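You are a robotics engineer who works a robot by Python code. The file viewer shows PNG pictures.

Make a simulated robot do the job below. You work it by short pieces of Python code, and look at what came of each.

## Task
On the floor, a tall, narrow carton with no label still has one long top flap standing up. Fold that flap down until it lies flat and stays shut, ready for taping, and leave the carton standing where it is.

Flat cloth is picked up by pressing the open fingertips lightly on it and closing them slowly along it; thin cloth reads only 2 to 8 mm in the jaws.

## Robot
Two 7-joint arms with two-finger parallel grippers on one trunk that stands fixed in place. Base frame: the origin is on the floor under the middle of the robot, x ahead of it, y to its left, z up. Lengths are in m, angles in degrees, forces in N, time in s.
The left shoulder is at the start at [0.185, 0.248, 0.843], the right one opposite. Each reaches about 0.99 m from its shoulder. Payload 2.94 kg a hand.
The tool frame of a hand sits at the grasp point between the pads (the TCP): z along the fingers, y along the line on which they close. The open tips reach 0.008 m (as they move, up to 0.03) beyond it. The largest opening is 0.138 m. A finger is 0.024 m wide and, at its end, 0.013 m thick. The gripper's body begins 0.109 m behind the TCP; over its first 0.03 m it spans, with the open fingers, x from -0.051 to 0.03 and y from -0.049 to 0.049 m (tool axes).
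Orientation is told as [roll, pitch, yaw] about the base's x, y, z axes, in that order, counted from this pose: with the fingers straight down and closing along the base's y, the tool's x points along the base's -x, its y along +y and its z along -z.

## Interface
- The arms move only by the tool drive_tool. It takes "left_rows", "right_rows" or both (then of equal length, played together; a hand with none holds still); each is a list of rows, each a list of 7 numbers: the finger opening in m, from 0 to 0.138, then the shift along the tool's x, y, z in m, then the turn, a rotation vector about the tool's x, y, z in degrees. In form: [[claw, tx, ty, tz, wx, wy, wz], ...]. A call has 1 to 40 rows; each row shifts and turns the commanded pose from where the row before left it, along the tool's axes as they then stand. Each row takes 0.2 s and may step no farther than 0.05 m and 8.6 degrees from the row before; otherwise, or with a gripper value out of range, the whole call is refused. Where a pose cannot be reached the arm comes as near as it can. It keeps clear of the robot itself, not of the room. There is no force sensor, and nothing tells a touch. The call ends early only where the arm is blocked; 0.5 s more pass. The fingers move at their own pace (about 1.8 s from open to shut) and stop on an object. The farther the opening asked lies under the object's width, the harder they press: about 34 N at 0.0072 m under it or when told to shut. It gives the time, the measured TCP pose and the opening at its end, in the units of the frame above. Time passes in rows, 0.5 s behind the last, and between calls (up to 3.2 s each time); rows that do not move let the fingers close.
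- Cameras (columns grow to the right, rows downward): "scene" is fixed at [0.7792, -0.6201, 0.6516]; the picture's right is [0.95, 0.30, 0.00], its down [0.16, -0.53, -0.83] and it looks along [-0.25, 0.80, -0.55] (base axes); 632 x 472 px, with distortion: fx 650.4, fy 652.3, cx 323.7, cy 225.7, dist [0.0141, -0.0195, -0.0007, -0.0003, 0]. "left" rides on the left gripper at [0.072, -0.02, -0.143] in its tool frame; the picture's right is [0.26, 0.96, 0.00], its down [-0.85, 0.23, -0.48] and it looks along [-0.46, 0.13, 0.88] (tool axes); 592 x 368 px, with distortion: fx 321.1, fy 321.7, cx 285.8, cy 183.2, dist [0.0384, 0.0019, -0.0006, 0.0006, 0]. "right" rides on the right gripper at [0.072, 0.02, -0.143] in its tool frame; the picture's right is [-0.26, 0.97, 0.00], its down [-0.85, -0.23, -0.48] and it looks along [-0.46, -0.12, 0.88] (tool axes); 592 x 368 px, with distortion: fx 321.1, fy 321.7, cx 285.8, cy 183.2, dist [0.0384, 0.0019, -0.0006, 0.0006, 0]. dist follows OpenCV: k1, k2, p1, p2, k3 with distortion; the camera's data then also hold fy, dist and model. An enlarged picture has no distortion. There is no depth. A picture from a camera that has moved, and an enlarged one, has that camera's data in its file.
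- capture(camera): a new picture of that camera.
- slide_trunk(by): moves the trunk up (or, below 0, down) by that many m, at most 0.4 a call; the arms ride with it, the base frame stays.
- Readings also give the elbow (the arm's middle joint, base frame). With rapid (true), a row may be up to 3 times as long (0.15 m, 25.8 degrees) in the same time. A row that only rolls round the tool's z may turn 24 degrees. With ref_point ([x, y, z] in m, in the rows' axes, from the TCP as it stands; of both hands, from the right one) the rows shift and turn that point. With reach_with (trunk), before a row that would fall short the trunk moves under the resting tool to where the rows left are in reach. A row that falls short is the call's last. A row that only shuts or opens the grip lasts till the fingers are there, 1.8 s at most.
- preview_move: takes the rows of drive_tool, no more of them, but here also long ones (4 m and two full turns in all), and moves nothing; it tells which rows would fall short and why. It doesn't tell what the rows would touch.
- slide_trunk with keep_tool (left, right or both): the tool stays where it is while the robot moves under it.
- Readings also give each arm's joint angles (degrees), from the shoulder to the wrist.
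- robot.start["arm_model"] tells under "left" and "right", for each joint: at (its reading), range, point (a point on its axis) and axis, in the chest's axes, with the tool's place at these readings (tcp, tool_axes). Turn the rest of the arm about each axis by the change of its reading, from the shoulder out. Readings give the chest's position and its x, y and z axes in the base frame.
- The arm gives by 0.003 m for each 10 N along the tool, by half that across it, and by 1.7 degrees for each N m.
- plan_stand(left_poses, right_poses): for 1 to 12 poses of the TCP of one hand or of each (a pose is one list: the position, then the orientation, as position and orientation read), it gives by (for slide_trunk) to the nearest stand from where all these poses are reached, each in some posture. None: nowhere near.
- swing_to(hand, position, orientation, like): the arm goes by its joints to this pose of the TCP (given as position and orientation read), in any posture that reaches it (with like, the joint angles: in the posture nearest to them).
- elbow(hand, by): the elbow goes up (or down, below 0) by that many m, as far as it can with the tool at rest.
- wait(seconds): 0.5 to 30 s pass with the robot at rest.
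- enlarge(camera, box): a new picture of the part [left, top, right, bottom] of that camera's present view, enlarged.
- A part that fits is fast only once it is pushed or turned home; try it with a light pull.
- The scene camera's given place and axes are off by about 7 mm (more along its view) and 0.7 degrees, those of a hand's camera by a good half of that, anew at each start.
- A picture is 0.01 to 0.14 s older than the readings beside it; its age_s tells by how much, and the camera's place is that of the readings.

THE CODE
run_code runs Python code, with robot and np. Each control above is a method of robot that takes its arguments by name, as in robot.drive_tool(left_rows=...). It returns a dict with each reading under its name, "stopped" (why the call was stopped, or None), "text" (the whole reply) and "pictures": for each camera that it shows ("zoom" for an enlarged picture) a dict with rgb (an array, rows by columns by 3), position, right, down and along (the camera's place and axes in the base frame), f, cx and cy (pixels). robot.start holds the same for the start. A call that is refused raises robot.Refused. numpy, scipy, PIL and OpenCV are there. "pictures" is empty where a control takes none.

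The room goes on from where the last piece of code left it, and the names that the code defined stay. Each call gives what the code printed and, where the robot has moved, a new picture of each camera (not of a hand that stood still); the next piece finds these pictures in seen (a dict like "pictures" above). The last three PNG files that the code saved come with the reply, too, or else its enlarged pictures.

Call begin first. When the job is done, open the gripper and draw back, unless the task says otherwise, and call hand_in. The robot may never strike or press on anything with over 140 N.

Request:
begin()

```text
The code runs in /workdir/runs/start0.
clock: 0.0
left_position: [0.5013, 0.1011, 0.3173]
left_orientation: [0.0, 0.0, 0.0]
left_grip_width: 0.1381
left_joint angles: [24.9, 5.4, -30.3, 116.8, 2.3, -113.3, 38.5]
left_elbow: [0.2028, 0.2548, 0.4679]
right_position: [0.5222, -0.2663, 0.3208]
right_orientation: [0.0, 0.0, 0.0]
right_grip_width: 0.1381
right_joint angles: [23.5, 34.9, -22.9, 123.6, 29.6, -103.9, 42.9]
right_elbow: [0.2163, -0.4417, 0.5221]
trunk travel left (down, up): [-0.025, 0.709]
chest position: [0.1572, -0.0007, 0.8545]
chest axes: [[0.8986, 0.0001, -0.4388], [0.0, 1.0, 0.0002], [0.4388, -0.0002, 0.8986]]
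at 0 s; pictures: scene, right, left
```

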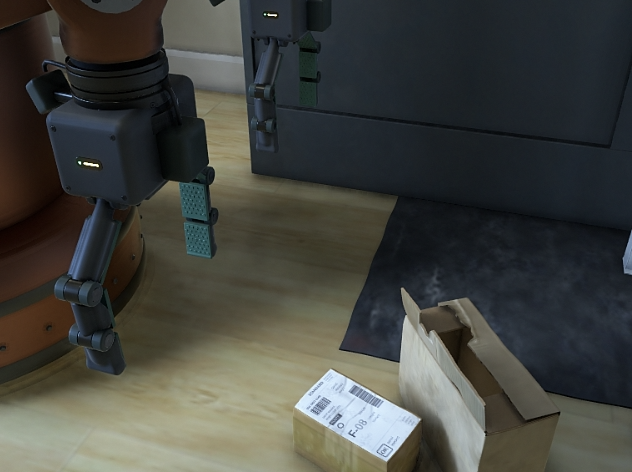

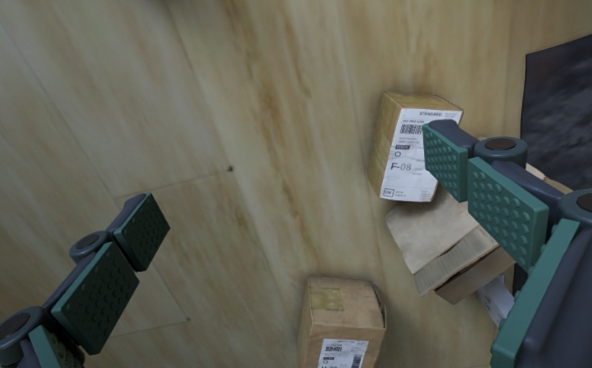

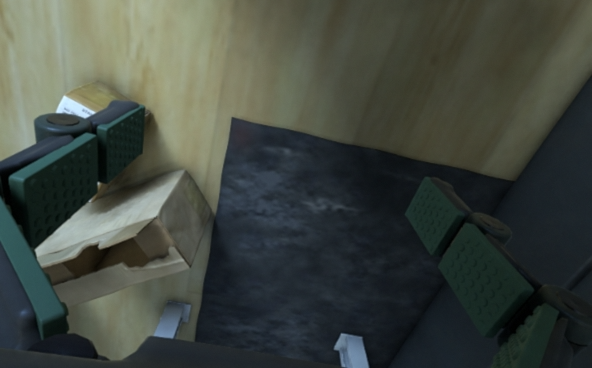

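```python
print(robot.start.keys())
for k,v in robot.start['pictures'].items():
    print(k,{a:(b if a!='rgb' else b.shape) for a,b in v.items()})
print(robot.start['arm_model'])
r=robot.enlarge(camera='scene',box=[372,272,592,472])
r2=robot.enlarge(camera='left',box=[20,140,240,340])
r3=robot.enlarge(camera='right',box=[360,140,580,340])
```

```text
dict_keys(['stopped', 'text', 'clock', 'left_position', 'left_orientation', 'left_grip_width', 'left_joint angles', 'left_elbow', 'right_position', 'right_orientation', 'right_grip_width', 'right_joint angles', 'right_elbow', 'trunk travel left (down, up)', 'chest position', 'chest axes', 'pictures', 'arm_model'])
scene {'position': array([ 0.7792, -0.6201,  0.6516]), 'right': array([0.9544, 0.2987, 0.    ]), 'down': array([ 0.1649, -0.5268, -0.8338]), 'along': array([-0.249 ,  0.7958, -0.552 ]), 'f': 650.4, 'cx': 323.7, 'cy': 225.7, 'fy': 652.3, 'dist': array([ 0.0141, -0.0195, -0.0007, -0.0003,  0.    ]), 'model': 'radial', 'age_s': 0.024, 'rgb': (472, 632, 3)}
right {'position': array([ 0.4498, -0.2469,  0.4629]), 'right': array([2.609e-01, 9.653e-01, 2.000e-04]), 'down': array([ 0.85  , -0.2299,  0.474 ]), 'along': array([ 0.4577, -0.1235, -0.8805]), 'f': 321.1, 'cx': 285.8, 'cy': 183.2, 'fy': 321.7, 'dist': array([ 0.0384,  0.0019, -0.0006,  0.0006,  0.    ]), 'model': 'radial', 'age_s': 0.027, 'rgb': (368, 592, 3)}
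left {'position': array([0.4273, 0.0825, 0.4603]), 'right': array([-0.2616,  0.9651,  0.0022]), 'down': array([0.8493, 0.2292, 0.4756]), 'along': array([ 0.4586,  0.1263, -0.8796]), 'f': 321.1, 'cx': 285.8, 'cy': 183.2, 'fy': 321.7, 'dist': array([ 0.0384,  0.0019, -0.0006,  0.0006,  0.    ]), 'model': 'radial', 'age_s': 0.021, 'rgb': (368, 592, 3)}
{'left': {'at': [24.95, 5.42, -30.26, 116.83, 2.31, -113.25, 38.47], 'range': [[-66.0, 170.0], [-23.0, 147.0], [-147.0, 147.0], [2.0, 144.0], [-164.0, 164.0], [-115.0, 115.0], [-172.0, 172.0]], 'point': [[0.0196, 0.1751, 0.0], [0.0288, 0.2484, 0.0019], [0.0752, 0.256, -0.1001], [0.207, 0.2544, -0.3288], [0.2816, 0.1844, -0.2762], [0.4295, 0.1014, -0.1009], [0.4537, 0.1014, -0.1503]], 'axis': [[0.0001, -0.9554, -0.2954], [0.9065, -0.1247, 0.4034], [-0.4134, -0.0672, 0.9081], [-0.5311, -0.7923, -0.3004], [-0.4735, 0.5715, -0.6702], [-0.559, -0.783, -0.2727], [-0.4385, 0.0, 0.8988]], 'slides': [False, False, False, False, False, False, False], 'tcp': [0.5422, 0.1014, -0.3319], 'tool_axes': [[-0.8988, -0.0002, -0.4385], [-0.0001, 1.0, -0.0001], [0.4385, 0.0, -0.8988]]}, 'right': {'at': [23.47, 34.89, -22.86, 123.55, 29.59, -103.86, 42.92], 'range': [[-66.0, 170.0], [-23.0, 147.0], [-147.0, 147.0], [2.0, 144.0], [-164.0, 164.0], [-115.0, 115.0], [-172.0, 172.0]], 'point': [[0.0196, -0.1748, 0.0], [0.0283, -0.2482, 0.0018], [0.0709, -0.3098, -0.0819], [0.1987, -0.44, -0.2727], [0.2834, -0.3738, -0.2317], [0.4489, -0.2663, -0.0884], [0.473, -0.2663, -0.1378]], 'axis': [[-0.0002, -0.9553, 0.2957], [-0.9171, -0.1177, -0.3808], [0.3797, -0.5488, -0.7447], [0.2445, -0.7169, 0.6529], [0.5337, 0.6617, 0.5266], [0.6124, -0.7319, 0.2989], [0.4384, -0.0003, -0.8988]], 'slides': [False, False, False, False, False, False, False], 'tcp': [0.5616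, -0.2663, -0.3194], 'tool_axes': [[-0.8988, -0.0006, -0.4384], [-0.0004, 1.0, -0.0005], [0.4384, -0.0003, -0.8988]]}}
at 0 s; pictures: 002_zoom.png, 003_zoom.png, 004_zoom.png
```

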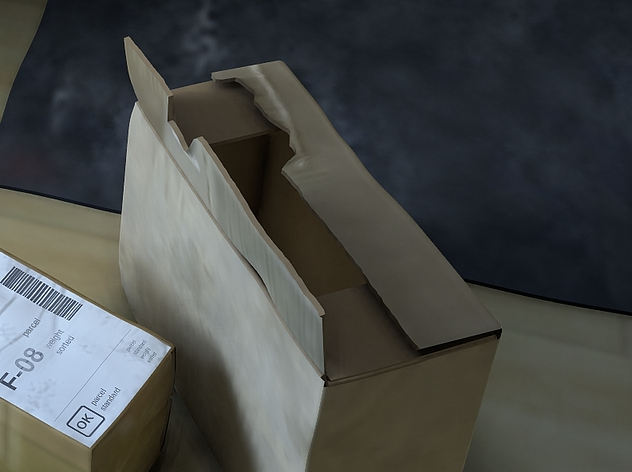

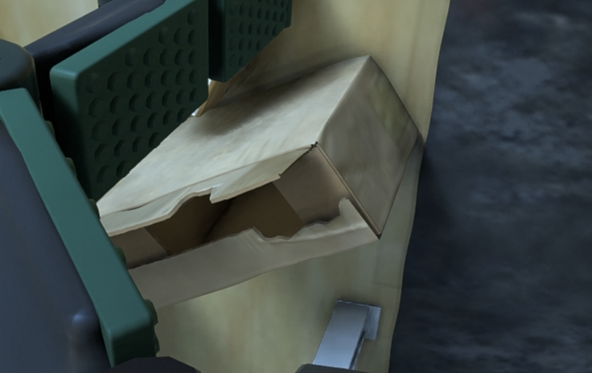

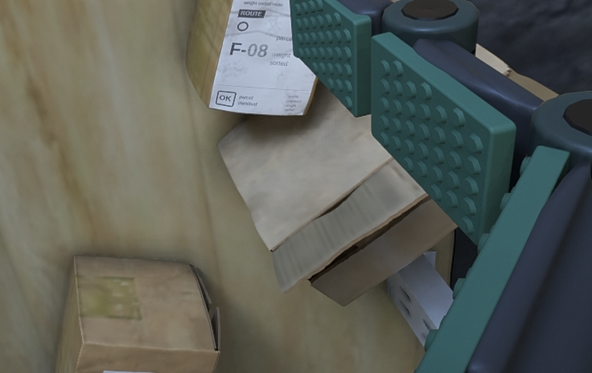

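```python
import cv2
from scipy.spatial.transform import Rotation as R
from PIL import Image, ImageDraw
np.set_printoptions(precision=4,suppress=True)
def ray(p,u,v):
    f=p['f']; fy=p.get('fy',f) or f
    if p.get('dist') is not None:
        K=np.array([[f,0,p['cx']],[0,fy,p['cy']],[0,0,1]])
        x,y=cv2.undistortPoints(np.array([[[u,v]]],float),K,np.array(p['dist'],float))[0,0]
    else:
        x=(u-p['cx'])/f;y=(v-p['cy'])/fy
    d=np.array(p['right'])*x+np.array(p['down'])*y+np.array(p['along'])
    return np.array(p['position']),d/np.linalg.norm(d)
def proj(p,P):
    P=np.atleast_2d(P)-np.array(p['position'])
    c=np.stack([P@p['right'],P@p['down'],P@p['along']],1)
    f=p['f']; fy=p.get('fy',f) or f
    K=np.array([[f,0,p['cx']],[0,fy,p['cy']],[0,0,1]])
    d=np.array(p['dist'],float) if p.get('dist') is not None else np.zeros(5)
    return cv2.projectPoints(c,np.zeros(3),np.zeros(3),K,d)[0][:,0]
def tri(*obs):
    A=np.zeros((3,3));b=np.zeros(3);rs=[]
    for p,u,v in obs:
        o,d=ray(p,u,v);M=np.eye(3)-np.outer(d,d);A+=M;b+=M@o;rs.append((o,M))
    X=np.linalg.solve(A,b)
    return X,[round(float(np.linalg.norm(M@(X-o))),4) for o,M in rs]
def onz(p,u,v,z):
    o,d=ray(p,u,v);return o+d*(z-o[2])/d[2]
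S=r['pictures']['zoom'];L=r2['pictures']['zoom'];Rr=r3['pictures']['zoom']
print({a:(b if a!='rgb' else b.shape) for a,b in S.items()})
print('hinge R',tri((S,325,378),(Rr,272,250)))
print('tip R',tri((S,322,313),(Rr,283,292)))
print('far R',tri((S,500,331),(Rr,343,305)))
print('hinge L',tri((S,135,102),(L,316,145)))
print('tip L',tri((S,127,37),(L,279,178)))
print('far L',tri((S,281,62),(L,380,237)))
print('bottom L near',onz(L,370,55,0),'bottom L far',onz(L,422,140,0),'bottom R near',onz(Rr,218,146,0))
```

```text
{'position': array([ 0.7792, -0.6201,  0.6516]), 'right': array([0.9544, 0.2987, 0.    ]), 'down': array([ 0.1649, -0.5268, -0.8338]), 'along': array([-0.249 ,  0.7958, -0.552 ]), 'f': 1542.4, 'cx': -59.0, 'cy': -109.6, 'age_s': 0.024, 'rgb': (472, 632, 3)}
hinge R (array([ 0.8069, -0.1621,  0.1251]), [0.0031, 0.0031])
tip R (array([ 0.8   , -0.1691,  0.1698]), [0.0026, 0.0026])
far R (array([ 0.8766, -0.1144,  0.1269]), [0.004, 0.004])
hinge L (array([ 0.6945, -0.014 ,  0.1209]), [0.0, 0.0])
tip L (array([ 0.6884, -0.0204,  0.1672]), [0.0002, 0.0002])
far L (array([0.7628, 0.0383, 0.1233]), [0.0003, 0.0003])
bottom L near [ 0.6847 -0.0115  0.    ] bottom L far [0.7589 0.0446 0.    ] bottom R near [ 0.8007 -0.1648  0.    ]
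at 0 s; pictures: none, as the robot has not moved
```

```python
P0=robot.start['pictures']
print('cabinet',onz(P0['scene'],252,172,0),onz(P0['scene'],620,228,0))
print('mat',onz(P0['scene'],340,349,0),onz(P0['scene'],398,196,0),onz(P0['left'],232,118,0))
print('legs',onz(P0['left'],175,303,0),onz(P0['left'],350,337,0),onz(P0['scene'],625,270,0))
for nm,s,rr in [('c1',(421,419),(430,201)),('c2',(387,461),(380,197)),('c3',(295,407),(401,109)),('c4',(331,369),(462,111))]:
    print(nm,tri((P0['scene'],*s),(P0['right'],*rr)))
print('other box',onz(P0['right'],307,277,0),onz(P0['right'],372,281,0))
R0=np.diag([-1.,1,-1])
def o2R(o): return R.from_euler('xyz',o,degrees=True).as_matrix()@R0
def R2o(M): return R.from_matrix(M@R0.T).as_euler('xyz',degrees=True)
a=np.array([0.605,-0.796,0]);a/=np.linalg.norm(a);n=np.array([-a[1],a[0],0]);up=np.array([0,0,1.])
def frame(z,y):
    z=np.array(z,float);z/=np.linalg.norm(z);y=np.array(y,float);y=y-z*(y@z);y/=np.linalg.norm(y);return np.stack([np.cross(y,z),y,z],1)
for tilt in (30,45,55,65):
    t=np.radians(tilt);M=frame(a*np.sin(t)-up*np.cos(t),n)
    print(tilt,R2o(M),robot.plan_stand(left_poses=[[0.744,-0.008,0.08,*R2o(M)]])['text'])
for tilt in (0,15,30,45):
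    t=np.radians(tilt);M=frame(n*np.sin(t)-up*np.cos(t),-a)
    print(tilt,R2o(M),robot.plan_stand(right_poses=[[0.79,-0.08,0.11,*R2o(M)],[0.74,-0.12,0.16,*R2o(M)]])['text'])
```

```text
cabinet [ 0.2835  0.4667 -0.    ] [0.9972 0.4713 0.    ]
mat [0.6011 0.0261 0.    ] [0.5922 0.4623 0.    ] [0.5832 0.0441 0.    ]
legs [0.9901 0.0046 0.    ] [0.9968 0.3822 0.    ] [0.9972 0.3414 0.    ]
c1 (array([ 0.7381, -0.112 ,  0.0626]), [0.003, 0.003])
c2 (array([ 0.7134, -0.1793,  0.0628]), [0.0021, 0.0021])
c3 (array([ 0.5943, -0.1367,  0.0584]), [0.0017, 0.0017])
c4 (array([ 0.6169, -0.0646,  0.0577]), [0.0028, 0.0028])
other box [ 0.8998 -0.326   0.    ] [ 0.9422 -0.2064 -0.    ]
30 [  0.     -30.     -52.7633] by: None
45 [  0.     -45.     -52.7633] by: None
55 [  0.     -55.     -52.7633] by: None
65 [  0.     -65.     -52.7633] by: None
0 [ 0.      0.     37.2367] by: None
15 [  0.     -15.      37.2367] by: None
30 [  0.     -30.      37.2367] by: None
45 [  0.     -45.      37.2367] by: None
at 0 s; pictures: scene
```

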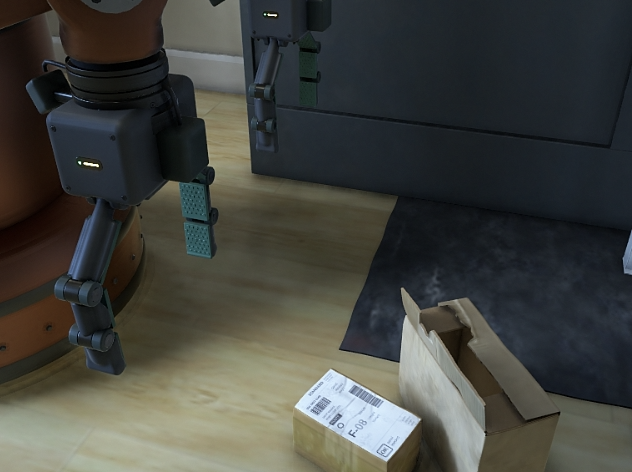

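```python
print(robot.plan_stand(right_poses=[[0.79,-0.08,0.11,0,-30,37]]))
for p in ([0.74,-0.12,0.16],[0.74,-0.12,0.20],[0.76,-0.09,0.12],[0.79,-0.08,0.11]):
  for o in ([0,-30,37],[0,-35,15],[0,-20,15],[0,-45,15]):
    print(p,o,robot.plan_stand(right_poses=[[*p,*o]])['text'])
for p in ([0.744,-0.008,0.08],[0.73,0.0,0.10],[0.72,0.02,0.12]):
  for o in ([0,-35,-53],[0,-40,-25],[0,-30,-25]):
    print(p,o,robot.plan_stand(left_poses=[[*p,*o]])['text'])
```

```text
{'stopped': None, 'text': 'by: None', 'by': None, 'pictures': {}}
[0.74, -0.12, 0.16] [0, -30, 37] by: 0.0
[0.74, -0.12, 0.16] [0, -35, 15] by: 0.0
[0.74, -0.12, 0.16] [0, -20, 15] by: 0.0
[0.74, -0.12, 0.16] [0, -45, 15] by: 0.0
[0.74, -0.12, 0.2] [0, -30, 37] by: 0.0
[0.74, -0.12, 0.2] [0, -35, 15] by: 0.0
[0.74, -0.12, 0.2] [0, -20, 15] by: 0.0
[0.74, -0.12, 0.2] [0, -45, 15] by: 0.0
[0.76, -0.09, 0.12] [0, -30, 37] by: 0.0
[0.76, -0.09, 0.12] [0, -35, 15] by: 0.0
[0.76, -0.09, 0.12] [0, -20, 15] by: None
[0.76, -0.09, 0.12] [0, -45, 15] by: 0.0
[0.79, -0.08, 0.11] [0, -30, 37] by: None
[0.79, -0.08, 0.11] [0, -35, 15] by: None
[0.79, -0.08, 0.11] [0, -20, 15] by: None
[0.79, -0.08, 0.11] [0, -45, 15] by: None
[0.744, -0.008, 0.08] [0, -35, -53] by: None
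[0.744, -0.008, 0.08] [0, -40, -25] by: None
[0.744, -0.008, 0.08] [0, -30, -25] by: None
[0.73, 0.0, 0.1] [0, -35, -53] by: None
[0.73, 0.0, 0.1] [0, -40, -25] by: 0.0
[0.73, 0.0, 0.1] [0, -30, -25] by: None
[0.72, 0.02, 0.12] [0, -35, -53] by: 0.0
[0.72, 0.02, 0.12] [0, -40, -25] by: 0.0
[0.72, 0.02, 0.12] [0, -30, -25] by: 0.0
at 0 s; pictures: scene
```

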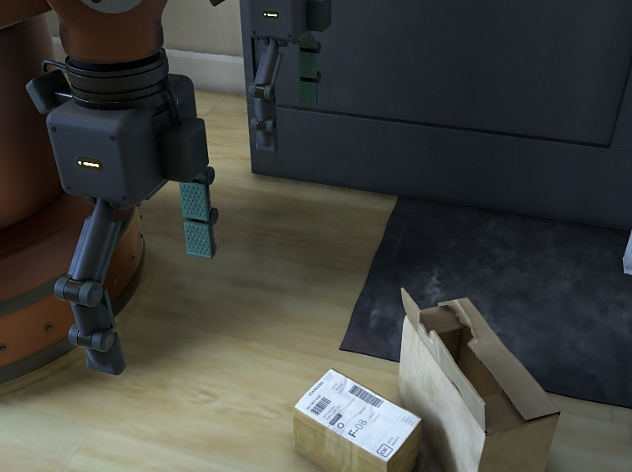

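```python
st=robot.slide_trunk(by=-0.025);print(st['text'])
AM=robot.start['arm_model']
def fk(hand,q,st,allp=False):
    m=AM[hand];T=np.eye(4);pts=[]
    for i in range(7):
        ax=np.array(m['axis'][i]);ax/=np.linalg.norm(ax);p=np.array(m['point'][i])
        pts.append(T[:3,:3]@p+T[:3,3])
        Ri=R.from_rotvec(ax*np.radians(q[i]-m['at'][i])).as_matrix()
        Ti=np.eye(4);Ti[:3,:3]=Ri;Ti[:3,3]=p-Ri@p;T=T@Ti
    C=np.array(st['chest axes']).T;c=np.array(st['chest position'])
    pos=C@(T[:3,:3]@np.array(m['tcp'])+T[:3,3])+c
    M=C@T[:3,:3]@np.array(m['tool_axes']).T
    if allp: return pos,M,[C@p+c for p in pts]
    return pos,M
for h in ('left','right'):
    p,M,pts=fk(h,st[h+'_joint angles'],st,True);print(p,R2o(M),np.array(pts))
```

```text
clock: 1.2
left_position: [0.5019, 0.0998, 0.2925]
left_orientation: [-0.2, 0.2, 0.0]
left_grip_width: 0.1381
left_joint angles: [22.9, -3.8, -24.3, 116.5, -8.2, -113.0, 27.2]
left_elbow: [0.1785, 0.1985, 0.4446]
right_position: [0.5224, -0.2661, 0.2967]
right_orientation: [0.0, 0.2, 0.1]
right_grip_width: 0.1381
right_joint angles: [23.1, 31.9, -20.1, 124.9, 26.6, -106.0, 40.1]
right_elbow: [0.2114, -0.4211, 0.484]
trunk travel left (down, up): [0.0, 0.734]
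chest position: [0.1707, -0.0002, 0.8289]
chest axes: [[0.8805, 0.0001, -0.4741], [0.0, 1.0, 0.0003], [0.4741, -0.0002, 0.8805]]
[0.4998 0.1019 0.2932] [-0.2335  0.2142  0.0259] [[0.188  0.1749 0.8197]
 [0.1962 0.2483 0.8171]
 [0.1827 0.2385 0.706 ]
 [0.1787 0.1992 0.445 ]
 [0.2781 0.1431 0.4592]
 [0.5008 0.1029 0.5503]
 [0.5006 0.1027 0.4953]]
[ 0.5223 -0.2668  0.2952] [-0.0255  0.2314  0.0137] [[ 0.188  -0.175   0.8196]
 [ 0.1963 -0.2484  0.817 ]
 [ 0.1926 -0.3051  0.7201]
 [ 0.2117 -0.4248  0.4856]
 [ 0.3081 -0.3622  0.4884]
 [ 0.5233 -0.2667  0.5523]
 [ 0.5231 -0.2667  0.4973]]
at 1 s; pictures: scene, right, left
```

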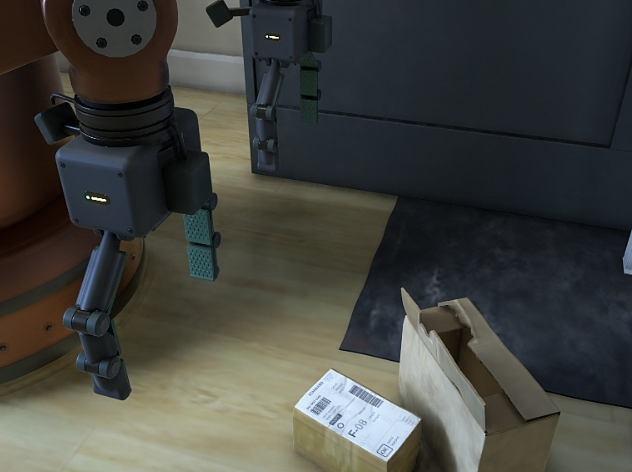

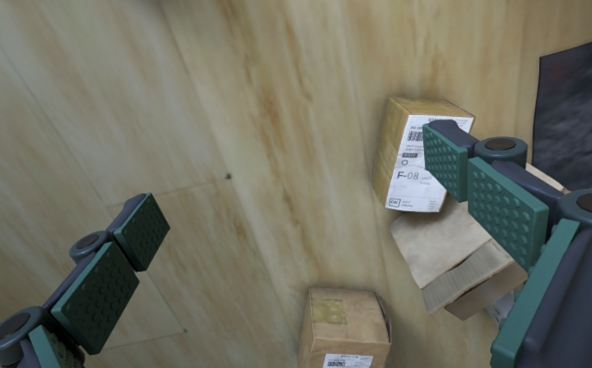

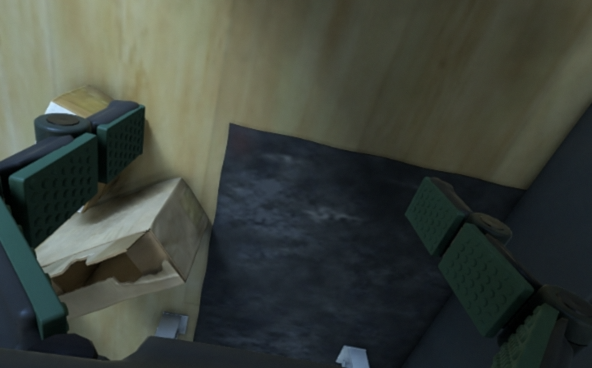

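```python
from scipy.optimize import least_squares
def ik(hand,pos,M,st,q0=None,tries=4):
    rg=np.array(AM[hand]['range']);best=None
    rs=np.random.RandomState(0)
    for k in range(tries):
        q=np.array(q0 if q0 is not None else st[hand+'_joint angles'],float)
        if k: q=q+rs.randn(7)*30
        q=np.clip(q,rg[:,0]+1,rg[:,1]-1)
        def f(q):
            p,N=fk(hand,q,st);return np.r_[(p-pos)*1000,R.from_matrix(N@M.T).as_rotvec()*300]
        s=least_squares(f,q,bounds=(rg[:,0],rg[:,1]),max_nfev=40)
        if best is None or s.cost<best.cost: best=s
        if s.cost<0.01:break
    return best.x,np.sqrt(2*best.cost)
for p in ([0.744,-0.008,0.08],[0.744,-0.008,0.095]):
  for o in ([0,-35,-53],[0,-45,-53],[0,-55,-53],[0,-25,-53]):
    q,e=ik('left',np.array(p),o2R(o),st)
    print(p,o,robot.plan_stand(left_poses=[[*p,*o]])['text'],q.round(0),round(e,1))
for p in ([0.79,-0.08,0.11],[0.78,-0.07,0.11]):
  for o in ([0,-30,37],[0,-35,15],[0,-20,37],[0,-45,37],[0,-10,37]):
    q,e=ik('right',np.array(p),o2R(o),st)
    print(p,o,robot.plan_stand(right_poses=[[*p,*o]])['text'],q.round(0),round(e,1))
```

```text
[0.744, -0.008, 0.08] [0, -35, -53] by: None [ 54.   9. -39.  47.  39. -30. -25.] 0.0
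[0.744, -0.008, 0.08] [0, -45, -53] by: None [ 51.   7. -27.  47.  53. -26. -50.] 0.0
[0.744, -0.008, 0.08] [0, -55, -53] by: None [ 54.  10. -29.  39.  97. -22. -89.] 0.0
[0.744, -0.008, 0.08] [0, -25, -53] by: None [ 57.   1. -27.  40.  26. -42. -26.] 0.0
[0.744, -0.008, 0.095] [0, -35, -53] by: None [ 53.  10. -39.  52.  37. -33. -22.] 0.0
[0.744, -0.008, 0.095] [0, -45, -53] by: None [ 50.  11. -36.  53.  50. -24. -38.] 0.0
[0.744, -0.008, 0.095] [0, -55, -53] by: None [ 59.  19. -77.  44.  45.  11.   4.] 0.0
[0.744, -0.008, 0.095] [0, -25, -53] by: None [ 57.   7. -39.  48.  31. -43. -16.] 0.0
[0.79, -0.08, 0.11] [0, -30, 37] by: 0.0 [ 64.  26. -71.  56.  35. -26.  26.] 0.0
[0.79, -0.08, 0.11] [0, -35, 15] by: 0.0 [ 49.   9. -33.  51.  -4. -33.  36.] 0.0
[0.79, -0.08, 0.11] [0, -20, 37] by: None [ 62.  17. -51.  49.  37. -44.   6.] 0.0
[0.79, -0.08, 0.11] [0, -45, 37] by: 0.0 [ 46.   9. -20.  55.  33. -25. -26.] 0.0
[0.79, -0.08, 0.11] [0, -10, 37] by: None [ 82.  -3.  47.   2. -39. -42. -20.] 0.3
[0.78, -0.07, 0.11] [0, -30, 37] by: 0.0 [ 87. -17. 112.  42. -39. -36. -84.] 0.1
[0.78, -0.07, 0.11] [0, -35, 15] by: 0.0 [ 47.   5. -26.  52.  -8. -34.  31.] 0.0
[0.78, -0.07, 0.11] [0, -20, 37] by: None [ 59.  14. -42.  50.  30. -48.   3.] 0.0
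[0.78, -0.07, 0.11] [0, -45, 37] by: 0.0 [ 45.  11. -27.  57.  29. -23. -16.] 0.0
[0.78, -0.07, 0.11] [0, -10, 37] by: None [ 80. -10.  72.  15. -59. -45. -28.] 0.0
at 1 s; pictures: scene
```

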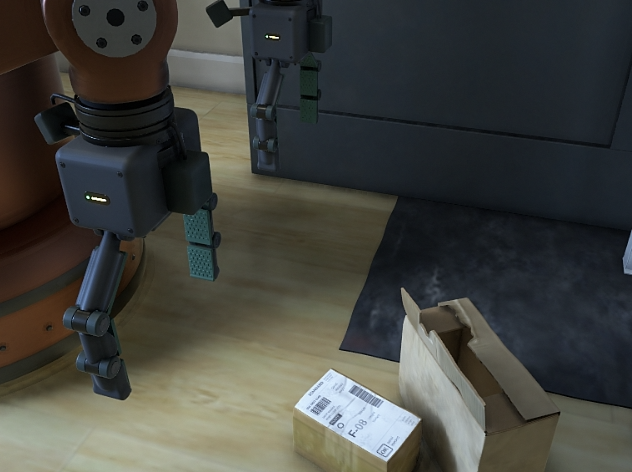

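```python
def pose(h,s=None):
    s=s or st
    return np.array(s[h+'_position'],float),o2R(s[h+'_orientation'])
def mkrows(p0,M0,wps,step=0.02,astep=5):
    # wps: list of (pos,M,claw[,nrows])
    rows=[];p,M=p0.copy(),M0.copy()
    for w in wps:
        p1,M1,c=np.array(w[0],float),w[1],w[2]
        rv=R.from_matrix(M.T@M1).as_rotvec()
        N=max(1,int(np.ceil(max(np.linalg.norm(p1-p)/step,np.degrees(np.linalg.norm(rv))/astep))))
        if len(w)>3: N=max(N,w[3])
        dp=(p1-p)/N
        for i in range(N):
            rows.append([float(c),*(M.T@dp).tolist(),*np.degrees(rv/N).tolist()])
            M=M@R.from_rotvec(rv/N).as_matrix();p=p+dp
    return rows
def prev(h,wps,**k):
    rows=mkrows(*pose(h),wps,**k)
    return robot.preview_move(**{h+'_rows':rows})['text']
def go(h,wps,**k):
    global st
    rows=mkrows(*pose(h),wps,**k)
    st=robot.drive_tool(**{h+'_rows':rows})
    p,M=pose(h)
    print(h,'n',len(rows),'stopped',st['stopped'],'pos',p,'ori',st[h+'_orientation'],'grip',st[h+'_grip_width'],'err mm',((p-wps[-1][0])*1000).round(1),'q',st[h+'_joint angles'],'t',st['clock'])
    return st
for tilt in (35,45,55):
  for G in ([0.744,-0.008,0.08],[0.741,-0.004,0.095]):
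    M=o2R([0,-tilt,-52.8]);G=np.array(G)
    print(tilt,G,prev('left',[(G-M[:,2]*0.12,M,0.138),(G,M,0.138)]))
```

```text
35 [ 0.744 -0.008  0.08 ] every row is in reach
35 [ 0.741 -0.004  0.095] every row is in reach
45 [ 0.744 -0.008  0.08 ] every row is in reach
45 [ 0.741 -0.004  0.095] every row is in reach
55 [ 0.744 -0.008  0.08 ] every row is in reach
55 [ 0.741 -0.004  0.095] every row is in reach
at 1 s; pictures: scene
```

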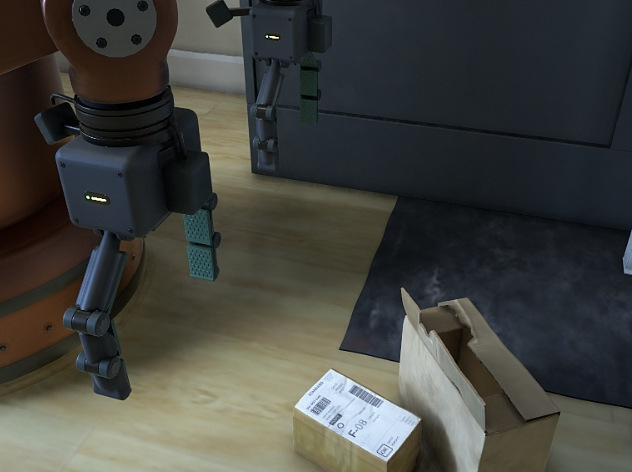

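```python
go('left',[([0.65,0.10,0.27],o2R([0,-10,-52.8]),0.138)])
go('right',[([0.64,-0.20,0.28],o2R([0,-10,37.2]),0.138)])
```

```text
left n 11 stopped None pos [0.6475 0.1029 0.2696] ori [0.3, -9.8, -52.8] grip 0.1381 err mm [-2.5  2.9 -0.4] q [40.0, 13.5, -24.6, 102.1, 17.6, -96.5, -13.9] t 4.0
right n 8 stopped None pos [ 0.638  -0.1994  0.2838] ori [-0.2, -10.2, 37.3] grip 0.1381 err mm [-2.   0.6  3.8] q [36.7, 36.6, -30.4, 115.0, 30.7, -89.8, 11.5] t 7.1
at 7 s; pictures: scene, right, left
```

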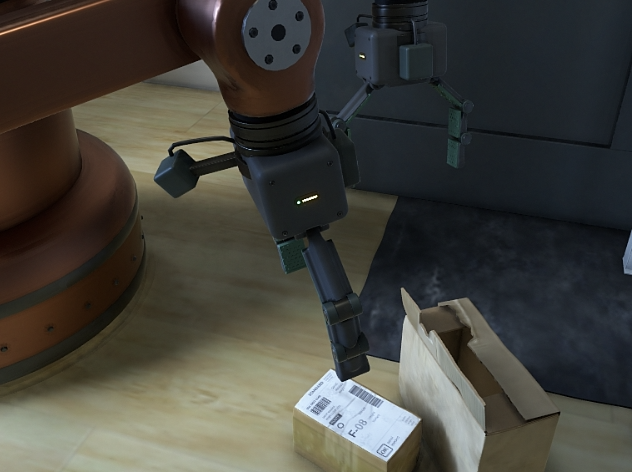

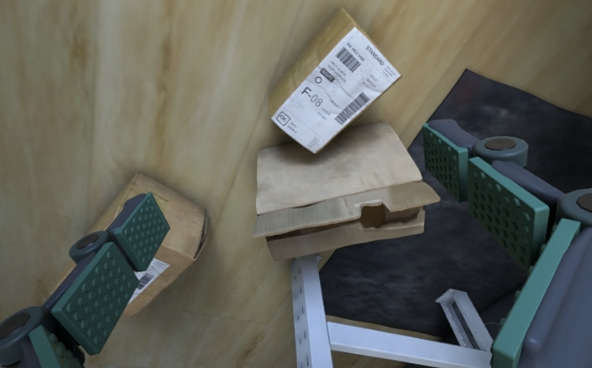

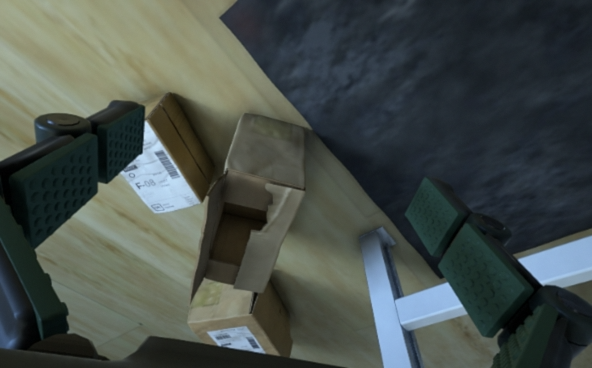

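```python
L=robot.enlarge(camera='left',box=[100,100,420,320])['pictures']['zoom']
Rr=robot.enlarge(camera='right',box=[220,110,470,275])['pictures']['zoom']
S=robot.enlarge(camera='scene',box=[350,272,610,472])['pictures']['zoom']
```

```text
at 7 s; pictures: 072_zoom.png, 073_zoom.png, 074_zoom.png
```

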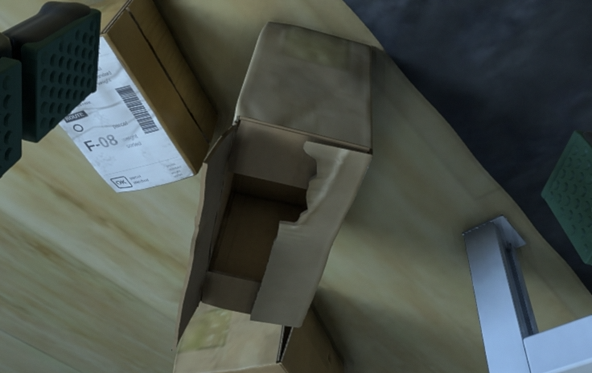

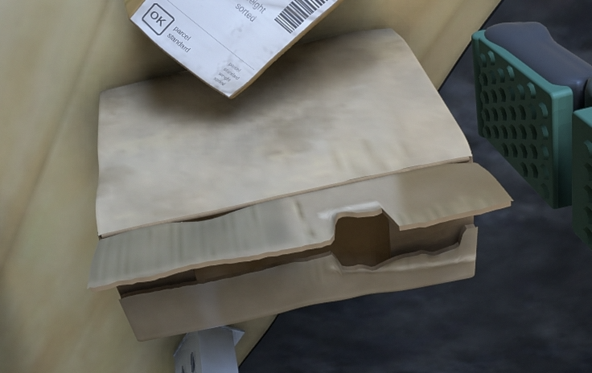

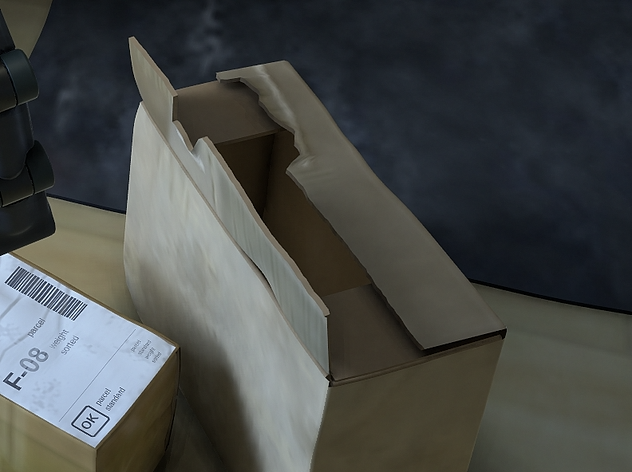

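```python
S0=S
pts={}
pts['hingeR']=tri((S,330,379),(Rr,100,237))
pts['tipR']=tri((S,327,313),(Rr,88,286),(L,178,342))
pts['farR']=tri((S,506,329),(Rr,139,340),(L,301,326))
pts['farflapR']=tri((S,424,348),(Rr,121,299),(L,251,319))
pts['hingeL']=tri((S,141,102),(Rr,471,158),(L,238,121))
pts['tipL']=tri((S,131,38),(Rr,512,202),(L,205,162))
pts['farL']=tri((S,286,61),(Rr,474,277),(L,372,153))
pts['farflapL']=tri((S,217,72),(Rr,468,225),(L,306,141))
pts['shortL1']=tri((S,278,130),(L,306,189))
pts['parcel']=tri((S,178,347),(Rr,231,97),(L,194,173))
pts['botL']=tri((Rr,392,28),(L,268,22))
for k,v in pts.items():print(k,v)
print(onz(L,268,22,0),onz(L,374,46,0),onz(Rr,392,28,0),onz(Rr,100,92,0))
```

```text
hingeR (array([ 0.8076, -0.162 ,  0.1258]), [0.0042, 0.0042])
tipR (array([ 0.7978, -0.17  ,  0.1707]), [0.0026, 0.0047, 0.0038])
farR (array([ 0.8743, -0.1167,  0.132 ]), [0.0048, 0.006, 0.002])
farflapR (array([ 0.8402, -0.141 ,  0.1354]), [0.0048, 0.0063, 0.0029])
hingeL (array([ 0.6917, -0.0116,  0.1273]), [0.0072, 0.0079, 0.0046])
tipL (array([ 0.6833, -0.0166,  0.1717]), [0.008, 0.008, 0.0052])
farL (array([0.7598, 0.0408, 0.1295]), [0.0068, 0.0085, 0.0042])
farflapL (array([0.7267, 0.014 , 0.132 ]), [0.0046, 0.0058, 0.0046])
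shortL1 (array([ 0.7627, -0.0187,  0.123 ]), [0.0031, 0.0031])
parcel (array([ 0.7337, -0.1156,  0.0693]), [0.0058, 0.0065, 0.0059])
botL (array([ 0.6868, -0.0096,  0.0023]), [0.0029, 0.0029])
[ 0.6844 -0.01    0.    ] [0.7518 0.0453 0.    ] [ 0.6907 -0.008   0.    ] [ 0.8014 -0.1655  0.    ]
at 7 s; pictures: none, as the robot has not moved
```

```python
O=np.array([0.691,-0.012,0.])   # near-left corner on the floor
a=np.array([0.8076-0.6917,-0.162+0.0116,0]);a/=np.linalg.norm(a);n=np.array([-a[1],a[0],0])
print(a,n,np.degrees(np.arctan2(a[1],a[0])))
def W(A,N,Z): return O+a*A+n*N+up*Z
def loc(P): P=np.array(P)-O; return np.array([P@a,P@n,P[2]])
for k,v in pts.items():print(k,loc(v[0]))
yawL=np.degrees(np.arctan2(a[1],a[0]));yawR=yawL+90
ML=o2R([0,-50,yawL]);GL=W(0.015,0.043,0.088)
go('right',[([0.63,-0.21,0.27],o2R([0,-25,yawR]),0.0,10)])
go('left',[(GL-ML[:,2]*0.08,ML,0.138)])
```

```text
[ 0.6104 -0.7921  0.    ] [0.7921 0.6104 0.    ] -52.3817327525212
hingeR [0.19   0.0008 0.1258]
tipR [ 0.1904 -0.0118  0.1707]
farR [0.1949 0.0813 0.132 ]
farflapR [0.1932 0.0394 0.1354]
hingeL [0.0001 0.0008 0.1273]
tipL [-0.0011 -0.0089  0.1717]
farL [0.0001 0.0868 0.1295]
farflapL [0.0012 0.0442 0.132 ]
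shortL1 [0.0491 0.0527 0.123 ]
parcel [ 0.1081 -0.0294  0.0693]
botL [-0.0045 -0.0019  0.0023]
right n 10 stopped None pos [ 0.6334 -0.2116  0.2643] ori [-0.1, -24.9, 37.4] grip 0.0 err mm [ 3.4 -1.6 -5.7] q [26.2, 37.6, -26.6, 114.6, 27.3, -68.6, 5.6] t 10.2
left n 9 stopped None pos [0.694  0.0519 0.1387] ori [0.0, -50.1, -52.5] grip 0.1381 err mm [-2.8  1.  -0.7] q [33.2, 14.6, -22.6, 77.6, 47.6, -33.9, -45.6] t 12.7
at 13 s; pictures: scene, right, left
```

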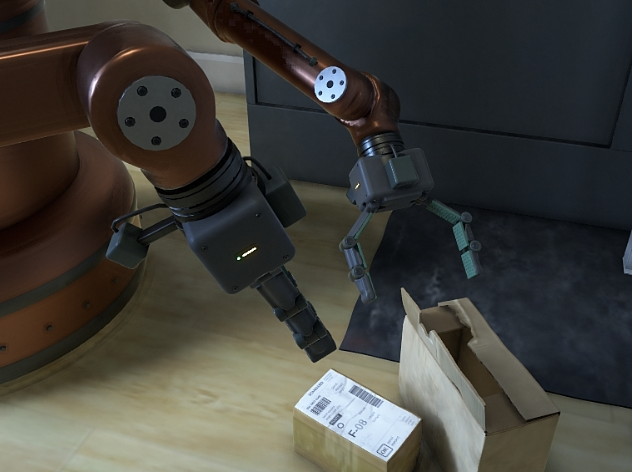

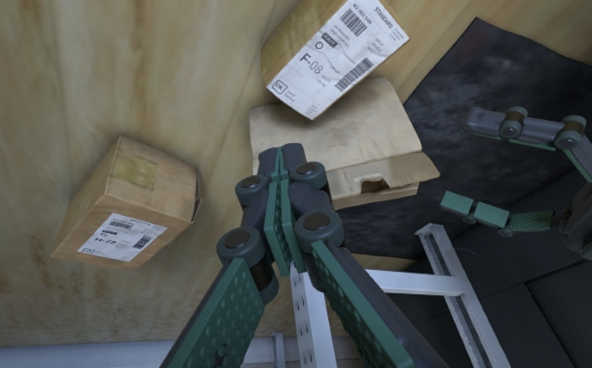

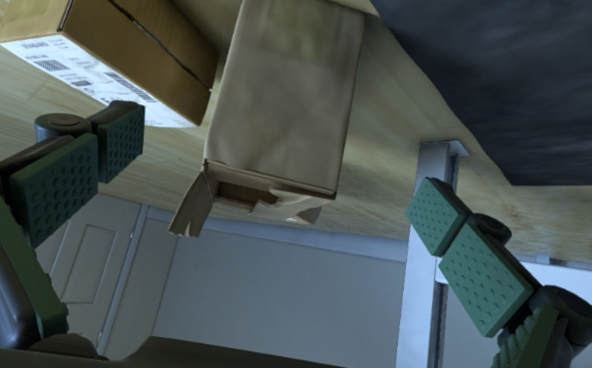

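```python
st=robot.wait(seconds=0.5);print(st['text'])
def ona(p,u,v,A):
    o,d=ray(p,u,v);t=(A-(o-O)@a)/(d@a);return loc(o+d*t)
L=robot.enlarge(camera='left',box=[140,90,400,252])['pictures']['zoom']
Rr=robot.enlarge(camera='right',box=[200,110,360,210])['pictures']['zoom']
S=robot.enlarge(camera='scene',box=[250,260,410,380])['pictures']['zoom']
print(loc(L['position']))
```

```text
clock: 13.2
left_position: [0.694, 0.0519, 0.1386]
left_orientation: [-0.1, -50.0, -52.6]
left_grip_width: 0.1381
left_joint angles: [33.2, 14.6, -22.6, 77.6, 47.6, -33.9, -45.5]
left_elbow: [0.262, 0.3062, 0.4512]
right_position: [0.6335, -0.2116, 0.2642]
right_orientation: [-0.2, -24.9, 37.4]
right_grip_width: 0.0
right_joint angles: [26.2, 37.6, -26.6, 114.6, 27.2, -68.6, 5.5]
right_elbow: [0.2372, -0.4487, 0.5047]
trunk travel left (down, up): [0.0, 0.734]
chest position: [0.1712, 0.0002, 0.8286]
chest axes: [[0.8804, 0.0001, -0.4742], [0.0, 1.0, 0.0002], [0.4742, -0.0001, 0.8804]]
[-0.205   0.0229  0.1753]
at 13 s; pictures: scene, 079_zoom.png, 080_zoom.png, 081_zoom.png
```

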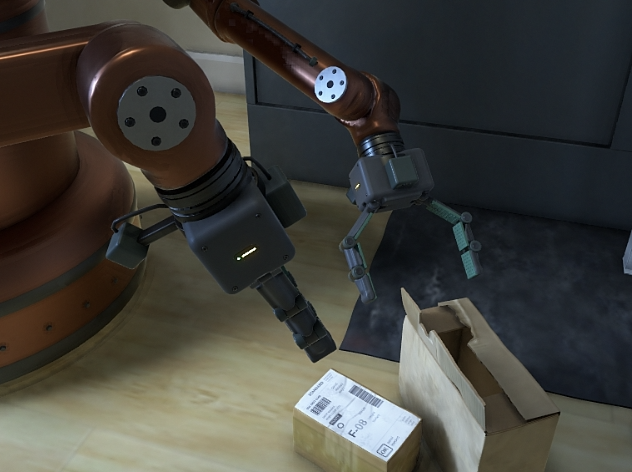

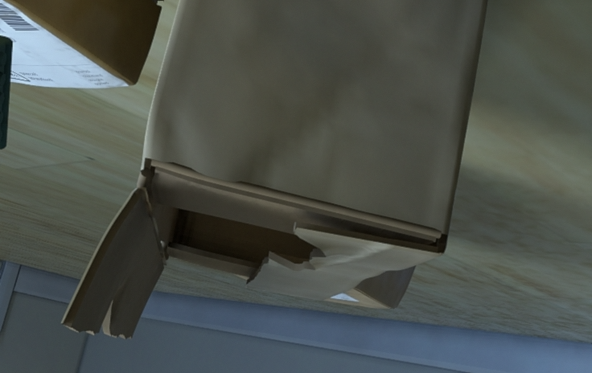

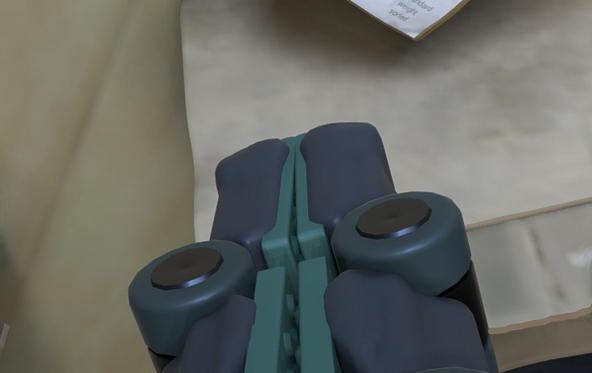

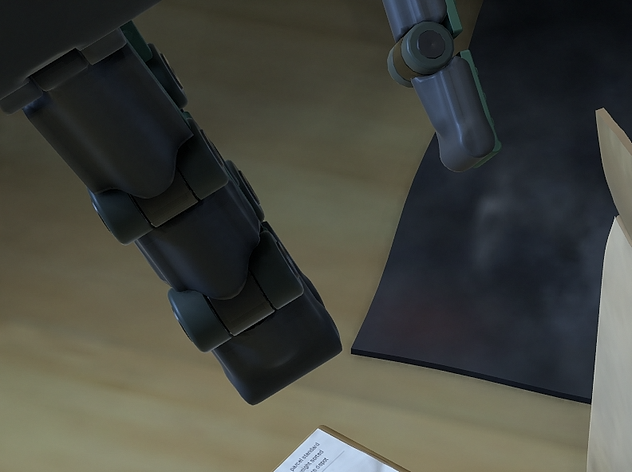

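```python
for nm,uv in dict(hinge=(146,172),tip=(63,322),far=(446,250),nearwall=(178,0),farwall=(487,0),farflap=(296,226),short=(300,207)).items():print(nm,ona(L,*uv,0))
p,M=pose('right')
o,d=ray(Rr,297,135);o=M.T@(o-p);d=M.T@d
print('tip at x=.012',o+d*(0.012-o[0])/d[0],'x=.010',o+d*(0.010-o[0])/d[0])
for uv in ((252,403),(341,348)):
    o,d=ray(S,*uv);o=M.T@(o-p);d=M.T@d
    print(o+d*(-0.012-o[1])/d[1])
```

```text
hinge [-0.     -0.0055  0.1307]
tip [ 0.     -0.0161  0.1753]
far [-0.      0.0831  0.1328]
nearwall [ 0.     -0.0094  0.0783]
farwall [-0.      0.0823  0.0513]
farflap [0.     0.0387 0.136 ]
short [0.     0.0386 0.1303]
tip at x=.012 [0.012  0.0012 0.0116] x=.010 [0.01   0.0006 0.0169]
[ 0.0134 -0.012   0.039 ]
[-0.0106 -0.012   0.0391]
at 13 s; pictures: none, as the robot has not moved
```

```python
s0=robot.start
for h,uvs in (('right',[(424,124),(151,194),(425,168),(170,228)]),('left',[(145,106),(426,177),(143,151),(405,213)])):
    p,M=pose(h,s0);pic=s0['pictures'][h]
    for uv in uvs:
        o,d=ray(pic,*uv);o=M.T@(o-p);d=M.T@d
        y=0.069*np.sign(d[1]) ; print(h,uv,o+d*(y-o[1])/d[1])
p,M=pose('right',s0)
for uv in ((187,254),(212,259)):
    o,d=ray(s0['pictures']['scene'],*uv);o=M.T@(o-p);d=M.T@d;print('scene',o+d*(0.069-o[1])/d[1])
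for uv in ((88,367),(117,375)):
    o,d=ray(s0['pictures']['scene'],*uv);o=M.T@(o-p);d=M.T@d;print('scene',o+d*(-0.081-o[1])/d[1])
```

```text
right (424, 124) [0.0102 0.069  0.0032]
right (151, 194) [ 0.0099 -0.069   0.001 ]
right (425, 168) [-0.0146  0.069   0.006 ]
right (170, 228) [-0.0125 -0.069   0.0014]
left (145, 106) [ 0.0203 -0.069   0.0011]
left (426, 177) [0.0206 0.069  0.001 ]
left (143, 151) [-0.0025 -0.069   0.002 ]
left (405, 213) [-0.0026  0.069   0.0023]
scene [0.0063 0.069  0.0194]
scene [-0.0187  0.069   0.0195]
scene [ 0.0085 -0.081   0.0174]
scene [-0.0154 -0.081   0.0181]
at 13 s; pictures: none, as the robot has not moved
```

```python
GL=W(0.016,0.039,0.090)
go('left',[(GL-ML[:,2]*0.07,ML,0.138),(GL,ML,0.138)],step=0.01)
st=robot.wait(seconds=0.5);print(loc(st['left_position']),st['left_orientation'])
```

```text
left n 10 stopped None pos [ 0.7332 -0.0039  0.0933] ori [-0.1, -50.1, -52.1] grip 0.1381 err mm [ 1.5 -3.   3.3] q [45.9, 8.6, -26.0, 54.0, 57.8, -24.3, -55.0] t 15.7
[0.0195 0.0385 0.0932] [0.0, -49.9, -52.0]
at 16 s; pictures: scene, left
```

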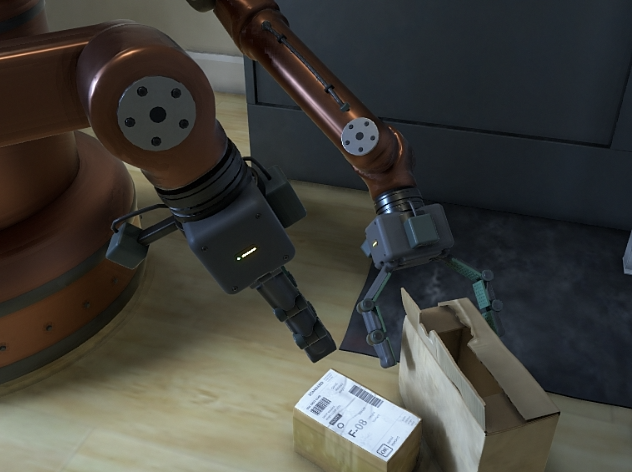

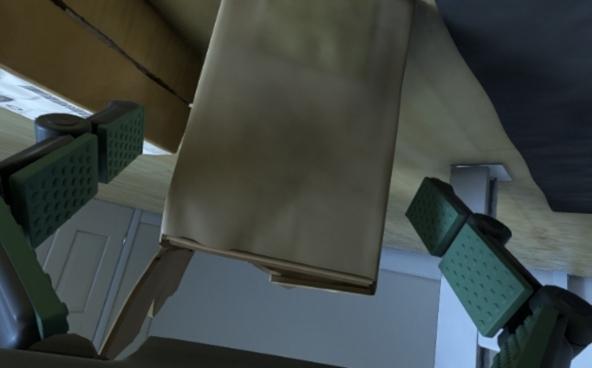

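```python
pl=seen['left'];print(loc(pl['position']))
for nm,uv in dict(hinge=(161,242),tip=(101,353),far=(375,293),nearwall=(180,148),farwall=(393,170),nearwall2=(205,60),farwall2=(407,60)).items():print(nm,ona(pl,*uv,0),ona(pl,*uv,-0.005))
def grip(h,w,nr=3):
    global st
    st=robot.drive_tool(**{h+'_rows':[[w,0,0,0,0,0,0]]*nr})
    print(h,'grip',st[h+'_grip_width'],loc(st[h+'_position']),st[h+'_orientation'])
grip('left',0.102)
```

```text
[-0.1374  0.0189  0.129 ]
hinge [ 0.     -0.0072  0.1339] [-0.005  -0.0063  0.1337]
tip [-0.     -0.0162  0.1757] [-0.005  -0.0149  0.174 ]
far [0.     0.0849 0.1366] [-0.005   0.0825  0.1363]
nearwall [-0.     -0.0104  0.0946] [-0.005  -0.0093  0.0958]
farwall [0.     0.0855 0.0804] [-0.005   0.0831  0.0821]
nearwall2 [-0.     -0.0105  0.0523] [-0.005  -0.0094  0.055 ]
farwall2 [-0.      0.0845  0.022 ] [-0.005   0.0821  0.0259]
left grip 0.102 [0.0198 0.0385 0.0924] [0.0, -49.9, -52.0]
at 18 s; pictures: scene, left
```

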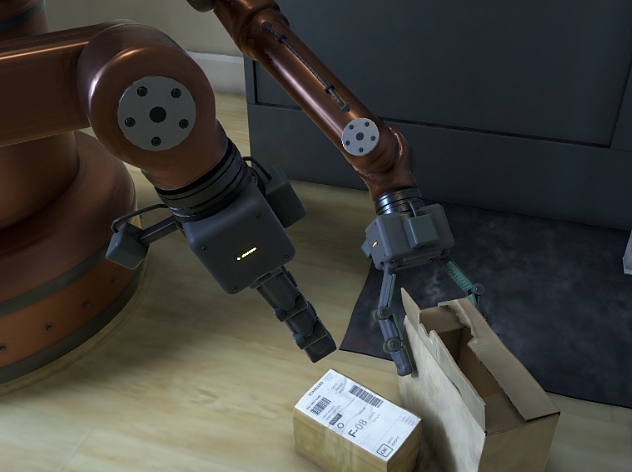

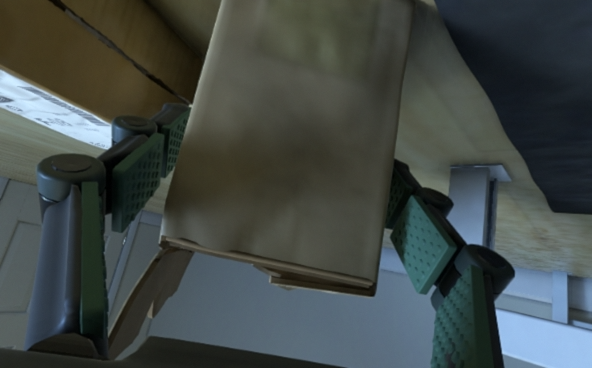

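```python
st=robot.drive_tool(left_rows=[[0.102,0,-0.001,0,0,0,0]])
for w in (0.097,0.093,0.0895):
    grip('left',w)
    if st['left_grip_width']>w+0.0006:break
Rr=robot.enlarge(camera='right',box=[330,70,550,230])['pictures']['zoom']
```

```text
left grip 0.0969 [0.0192 0.0379 0.0922] [-0.3, -49.9, -52.1]
left grip 0.0927 [0.0192 0.0379 0.0916] [-0.3, -49.9, -52.1]
left grip 0.0901 [0.0193 0.0379 0.0921] [0.5, -50.1, -52.6]
at 21 s; pictures: scene, left, 092_zoom.png
```

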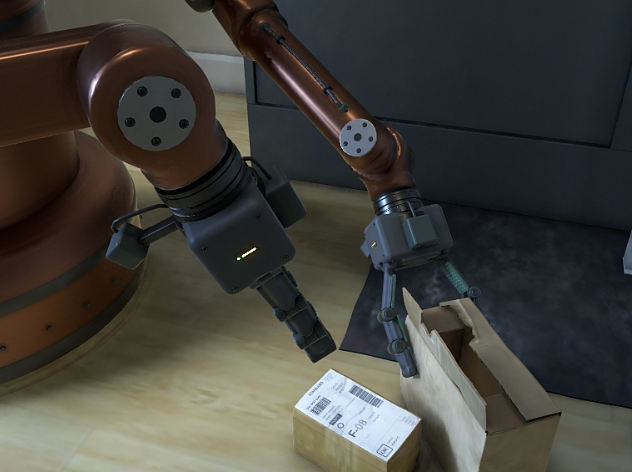

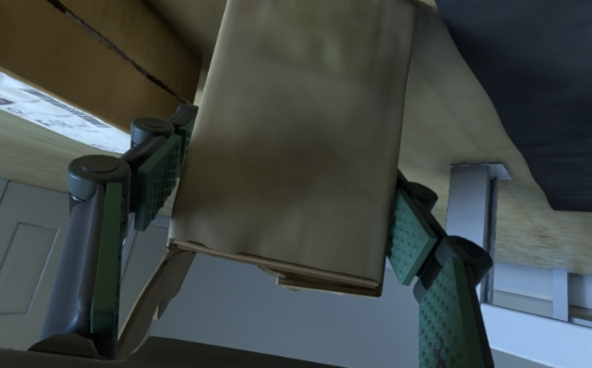

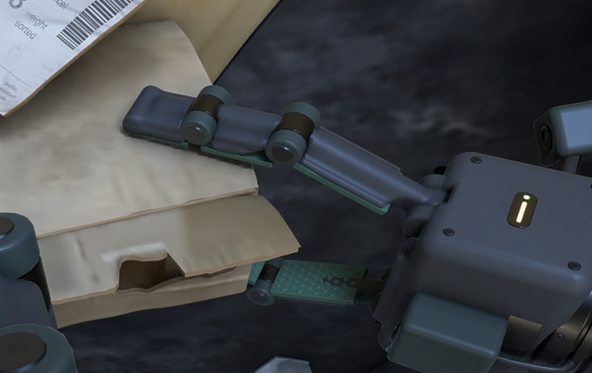

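```python
S=robot.enlarge(camera='scene',box=[350,272,610,472])['pictures']['zoom']
g=lambda x:cv2.cvtColor(np.ascontiguousarray(x),cv2.COLOR_RGB2GRAY)
ov=np.stack([g(S0['rgb']),g(S['rgb']),g(S['rgb'])],2)
Image.fromarray(ov).resize((1264,944)).save('ov.png')
```

```text
at 21 s; pictures: ov.png
```

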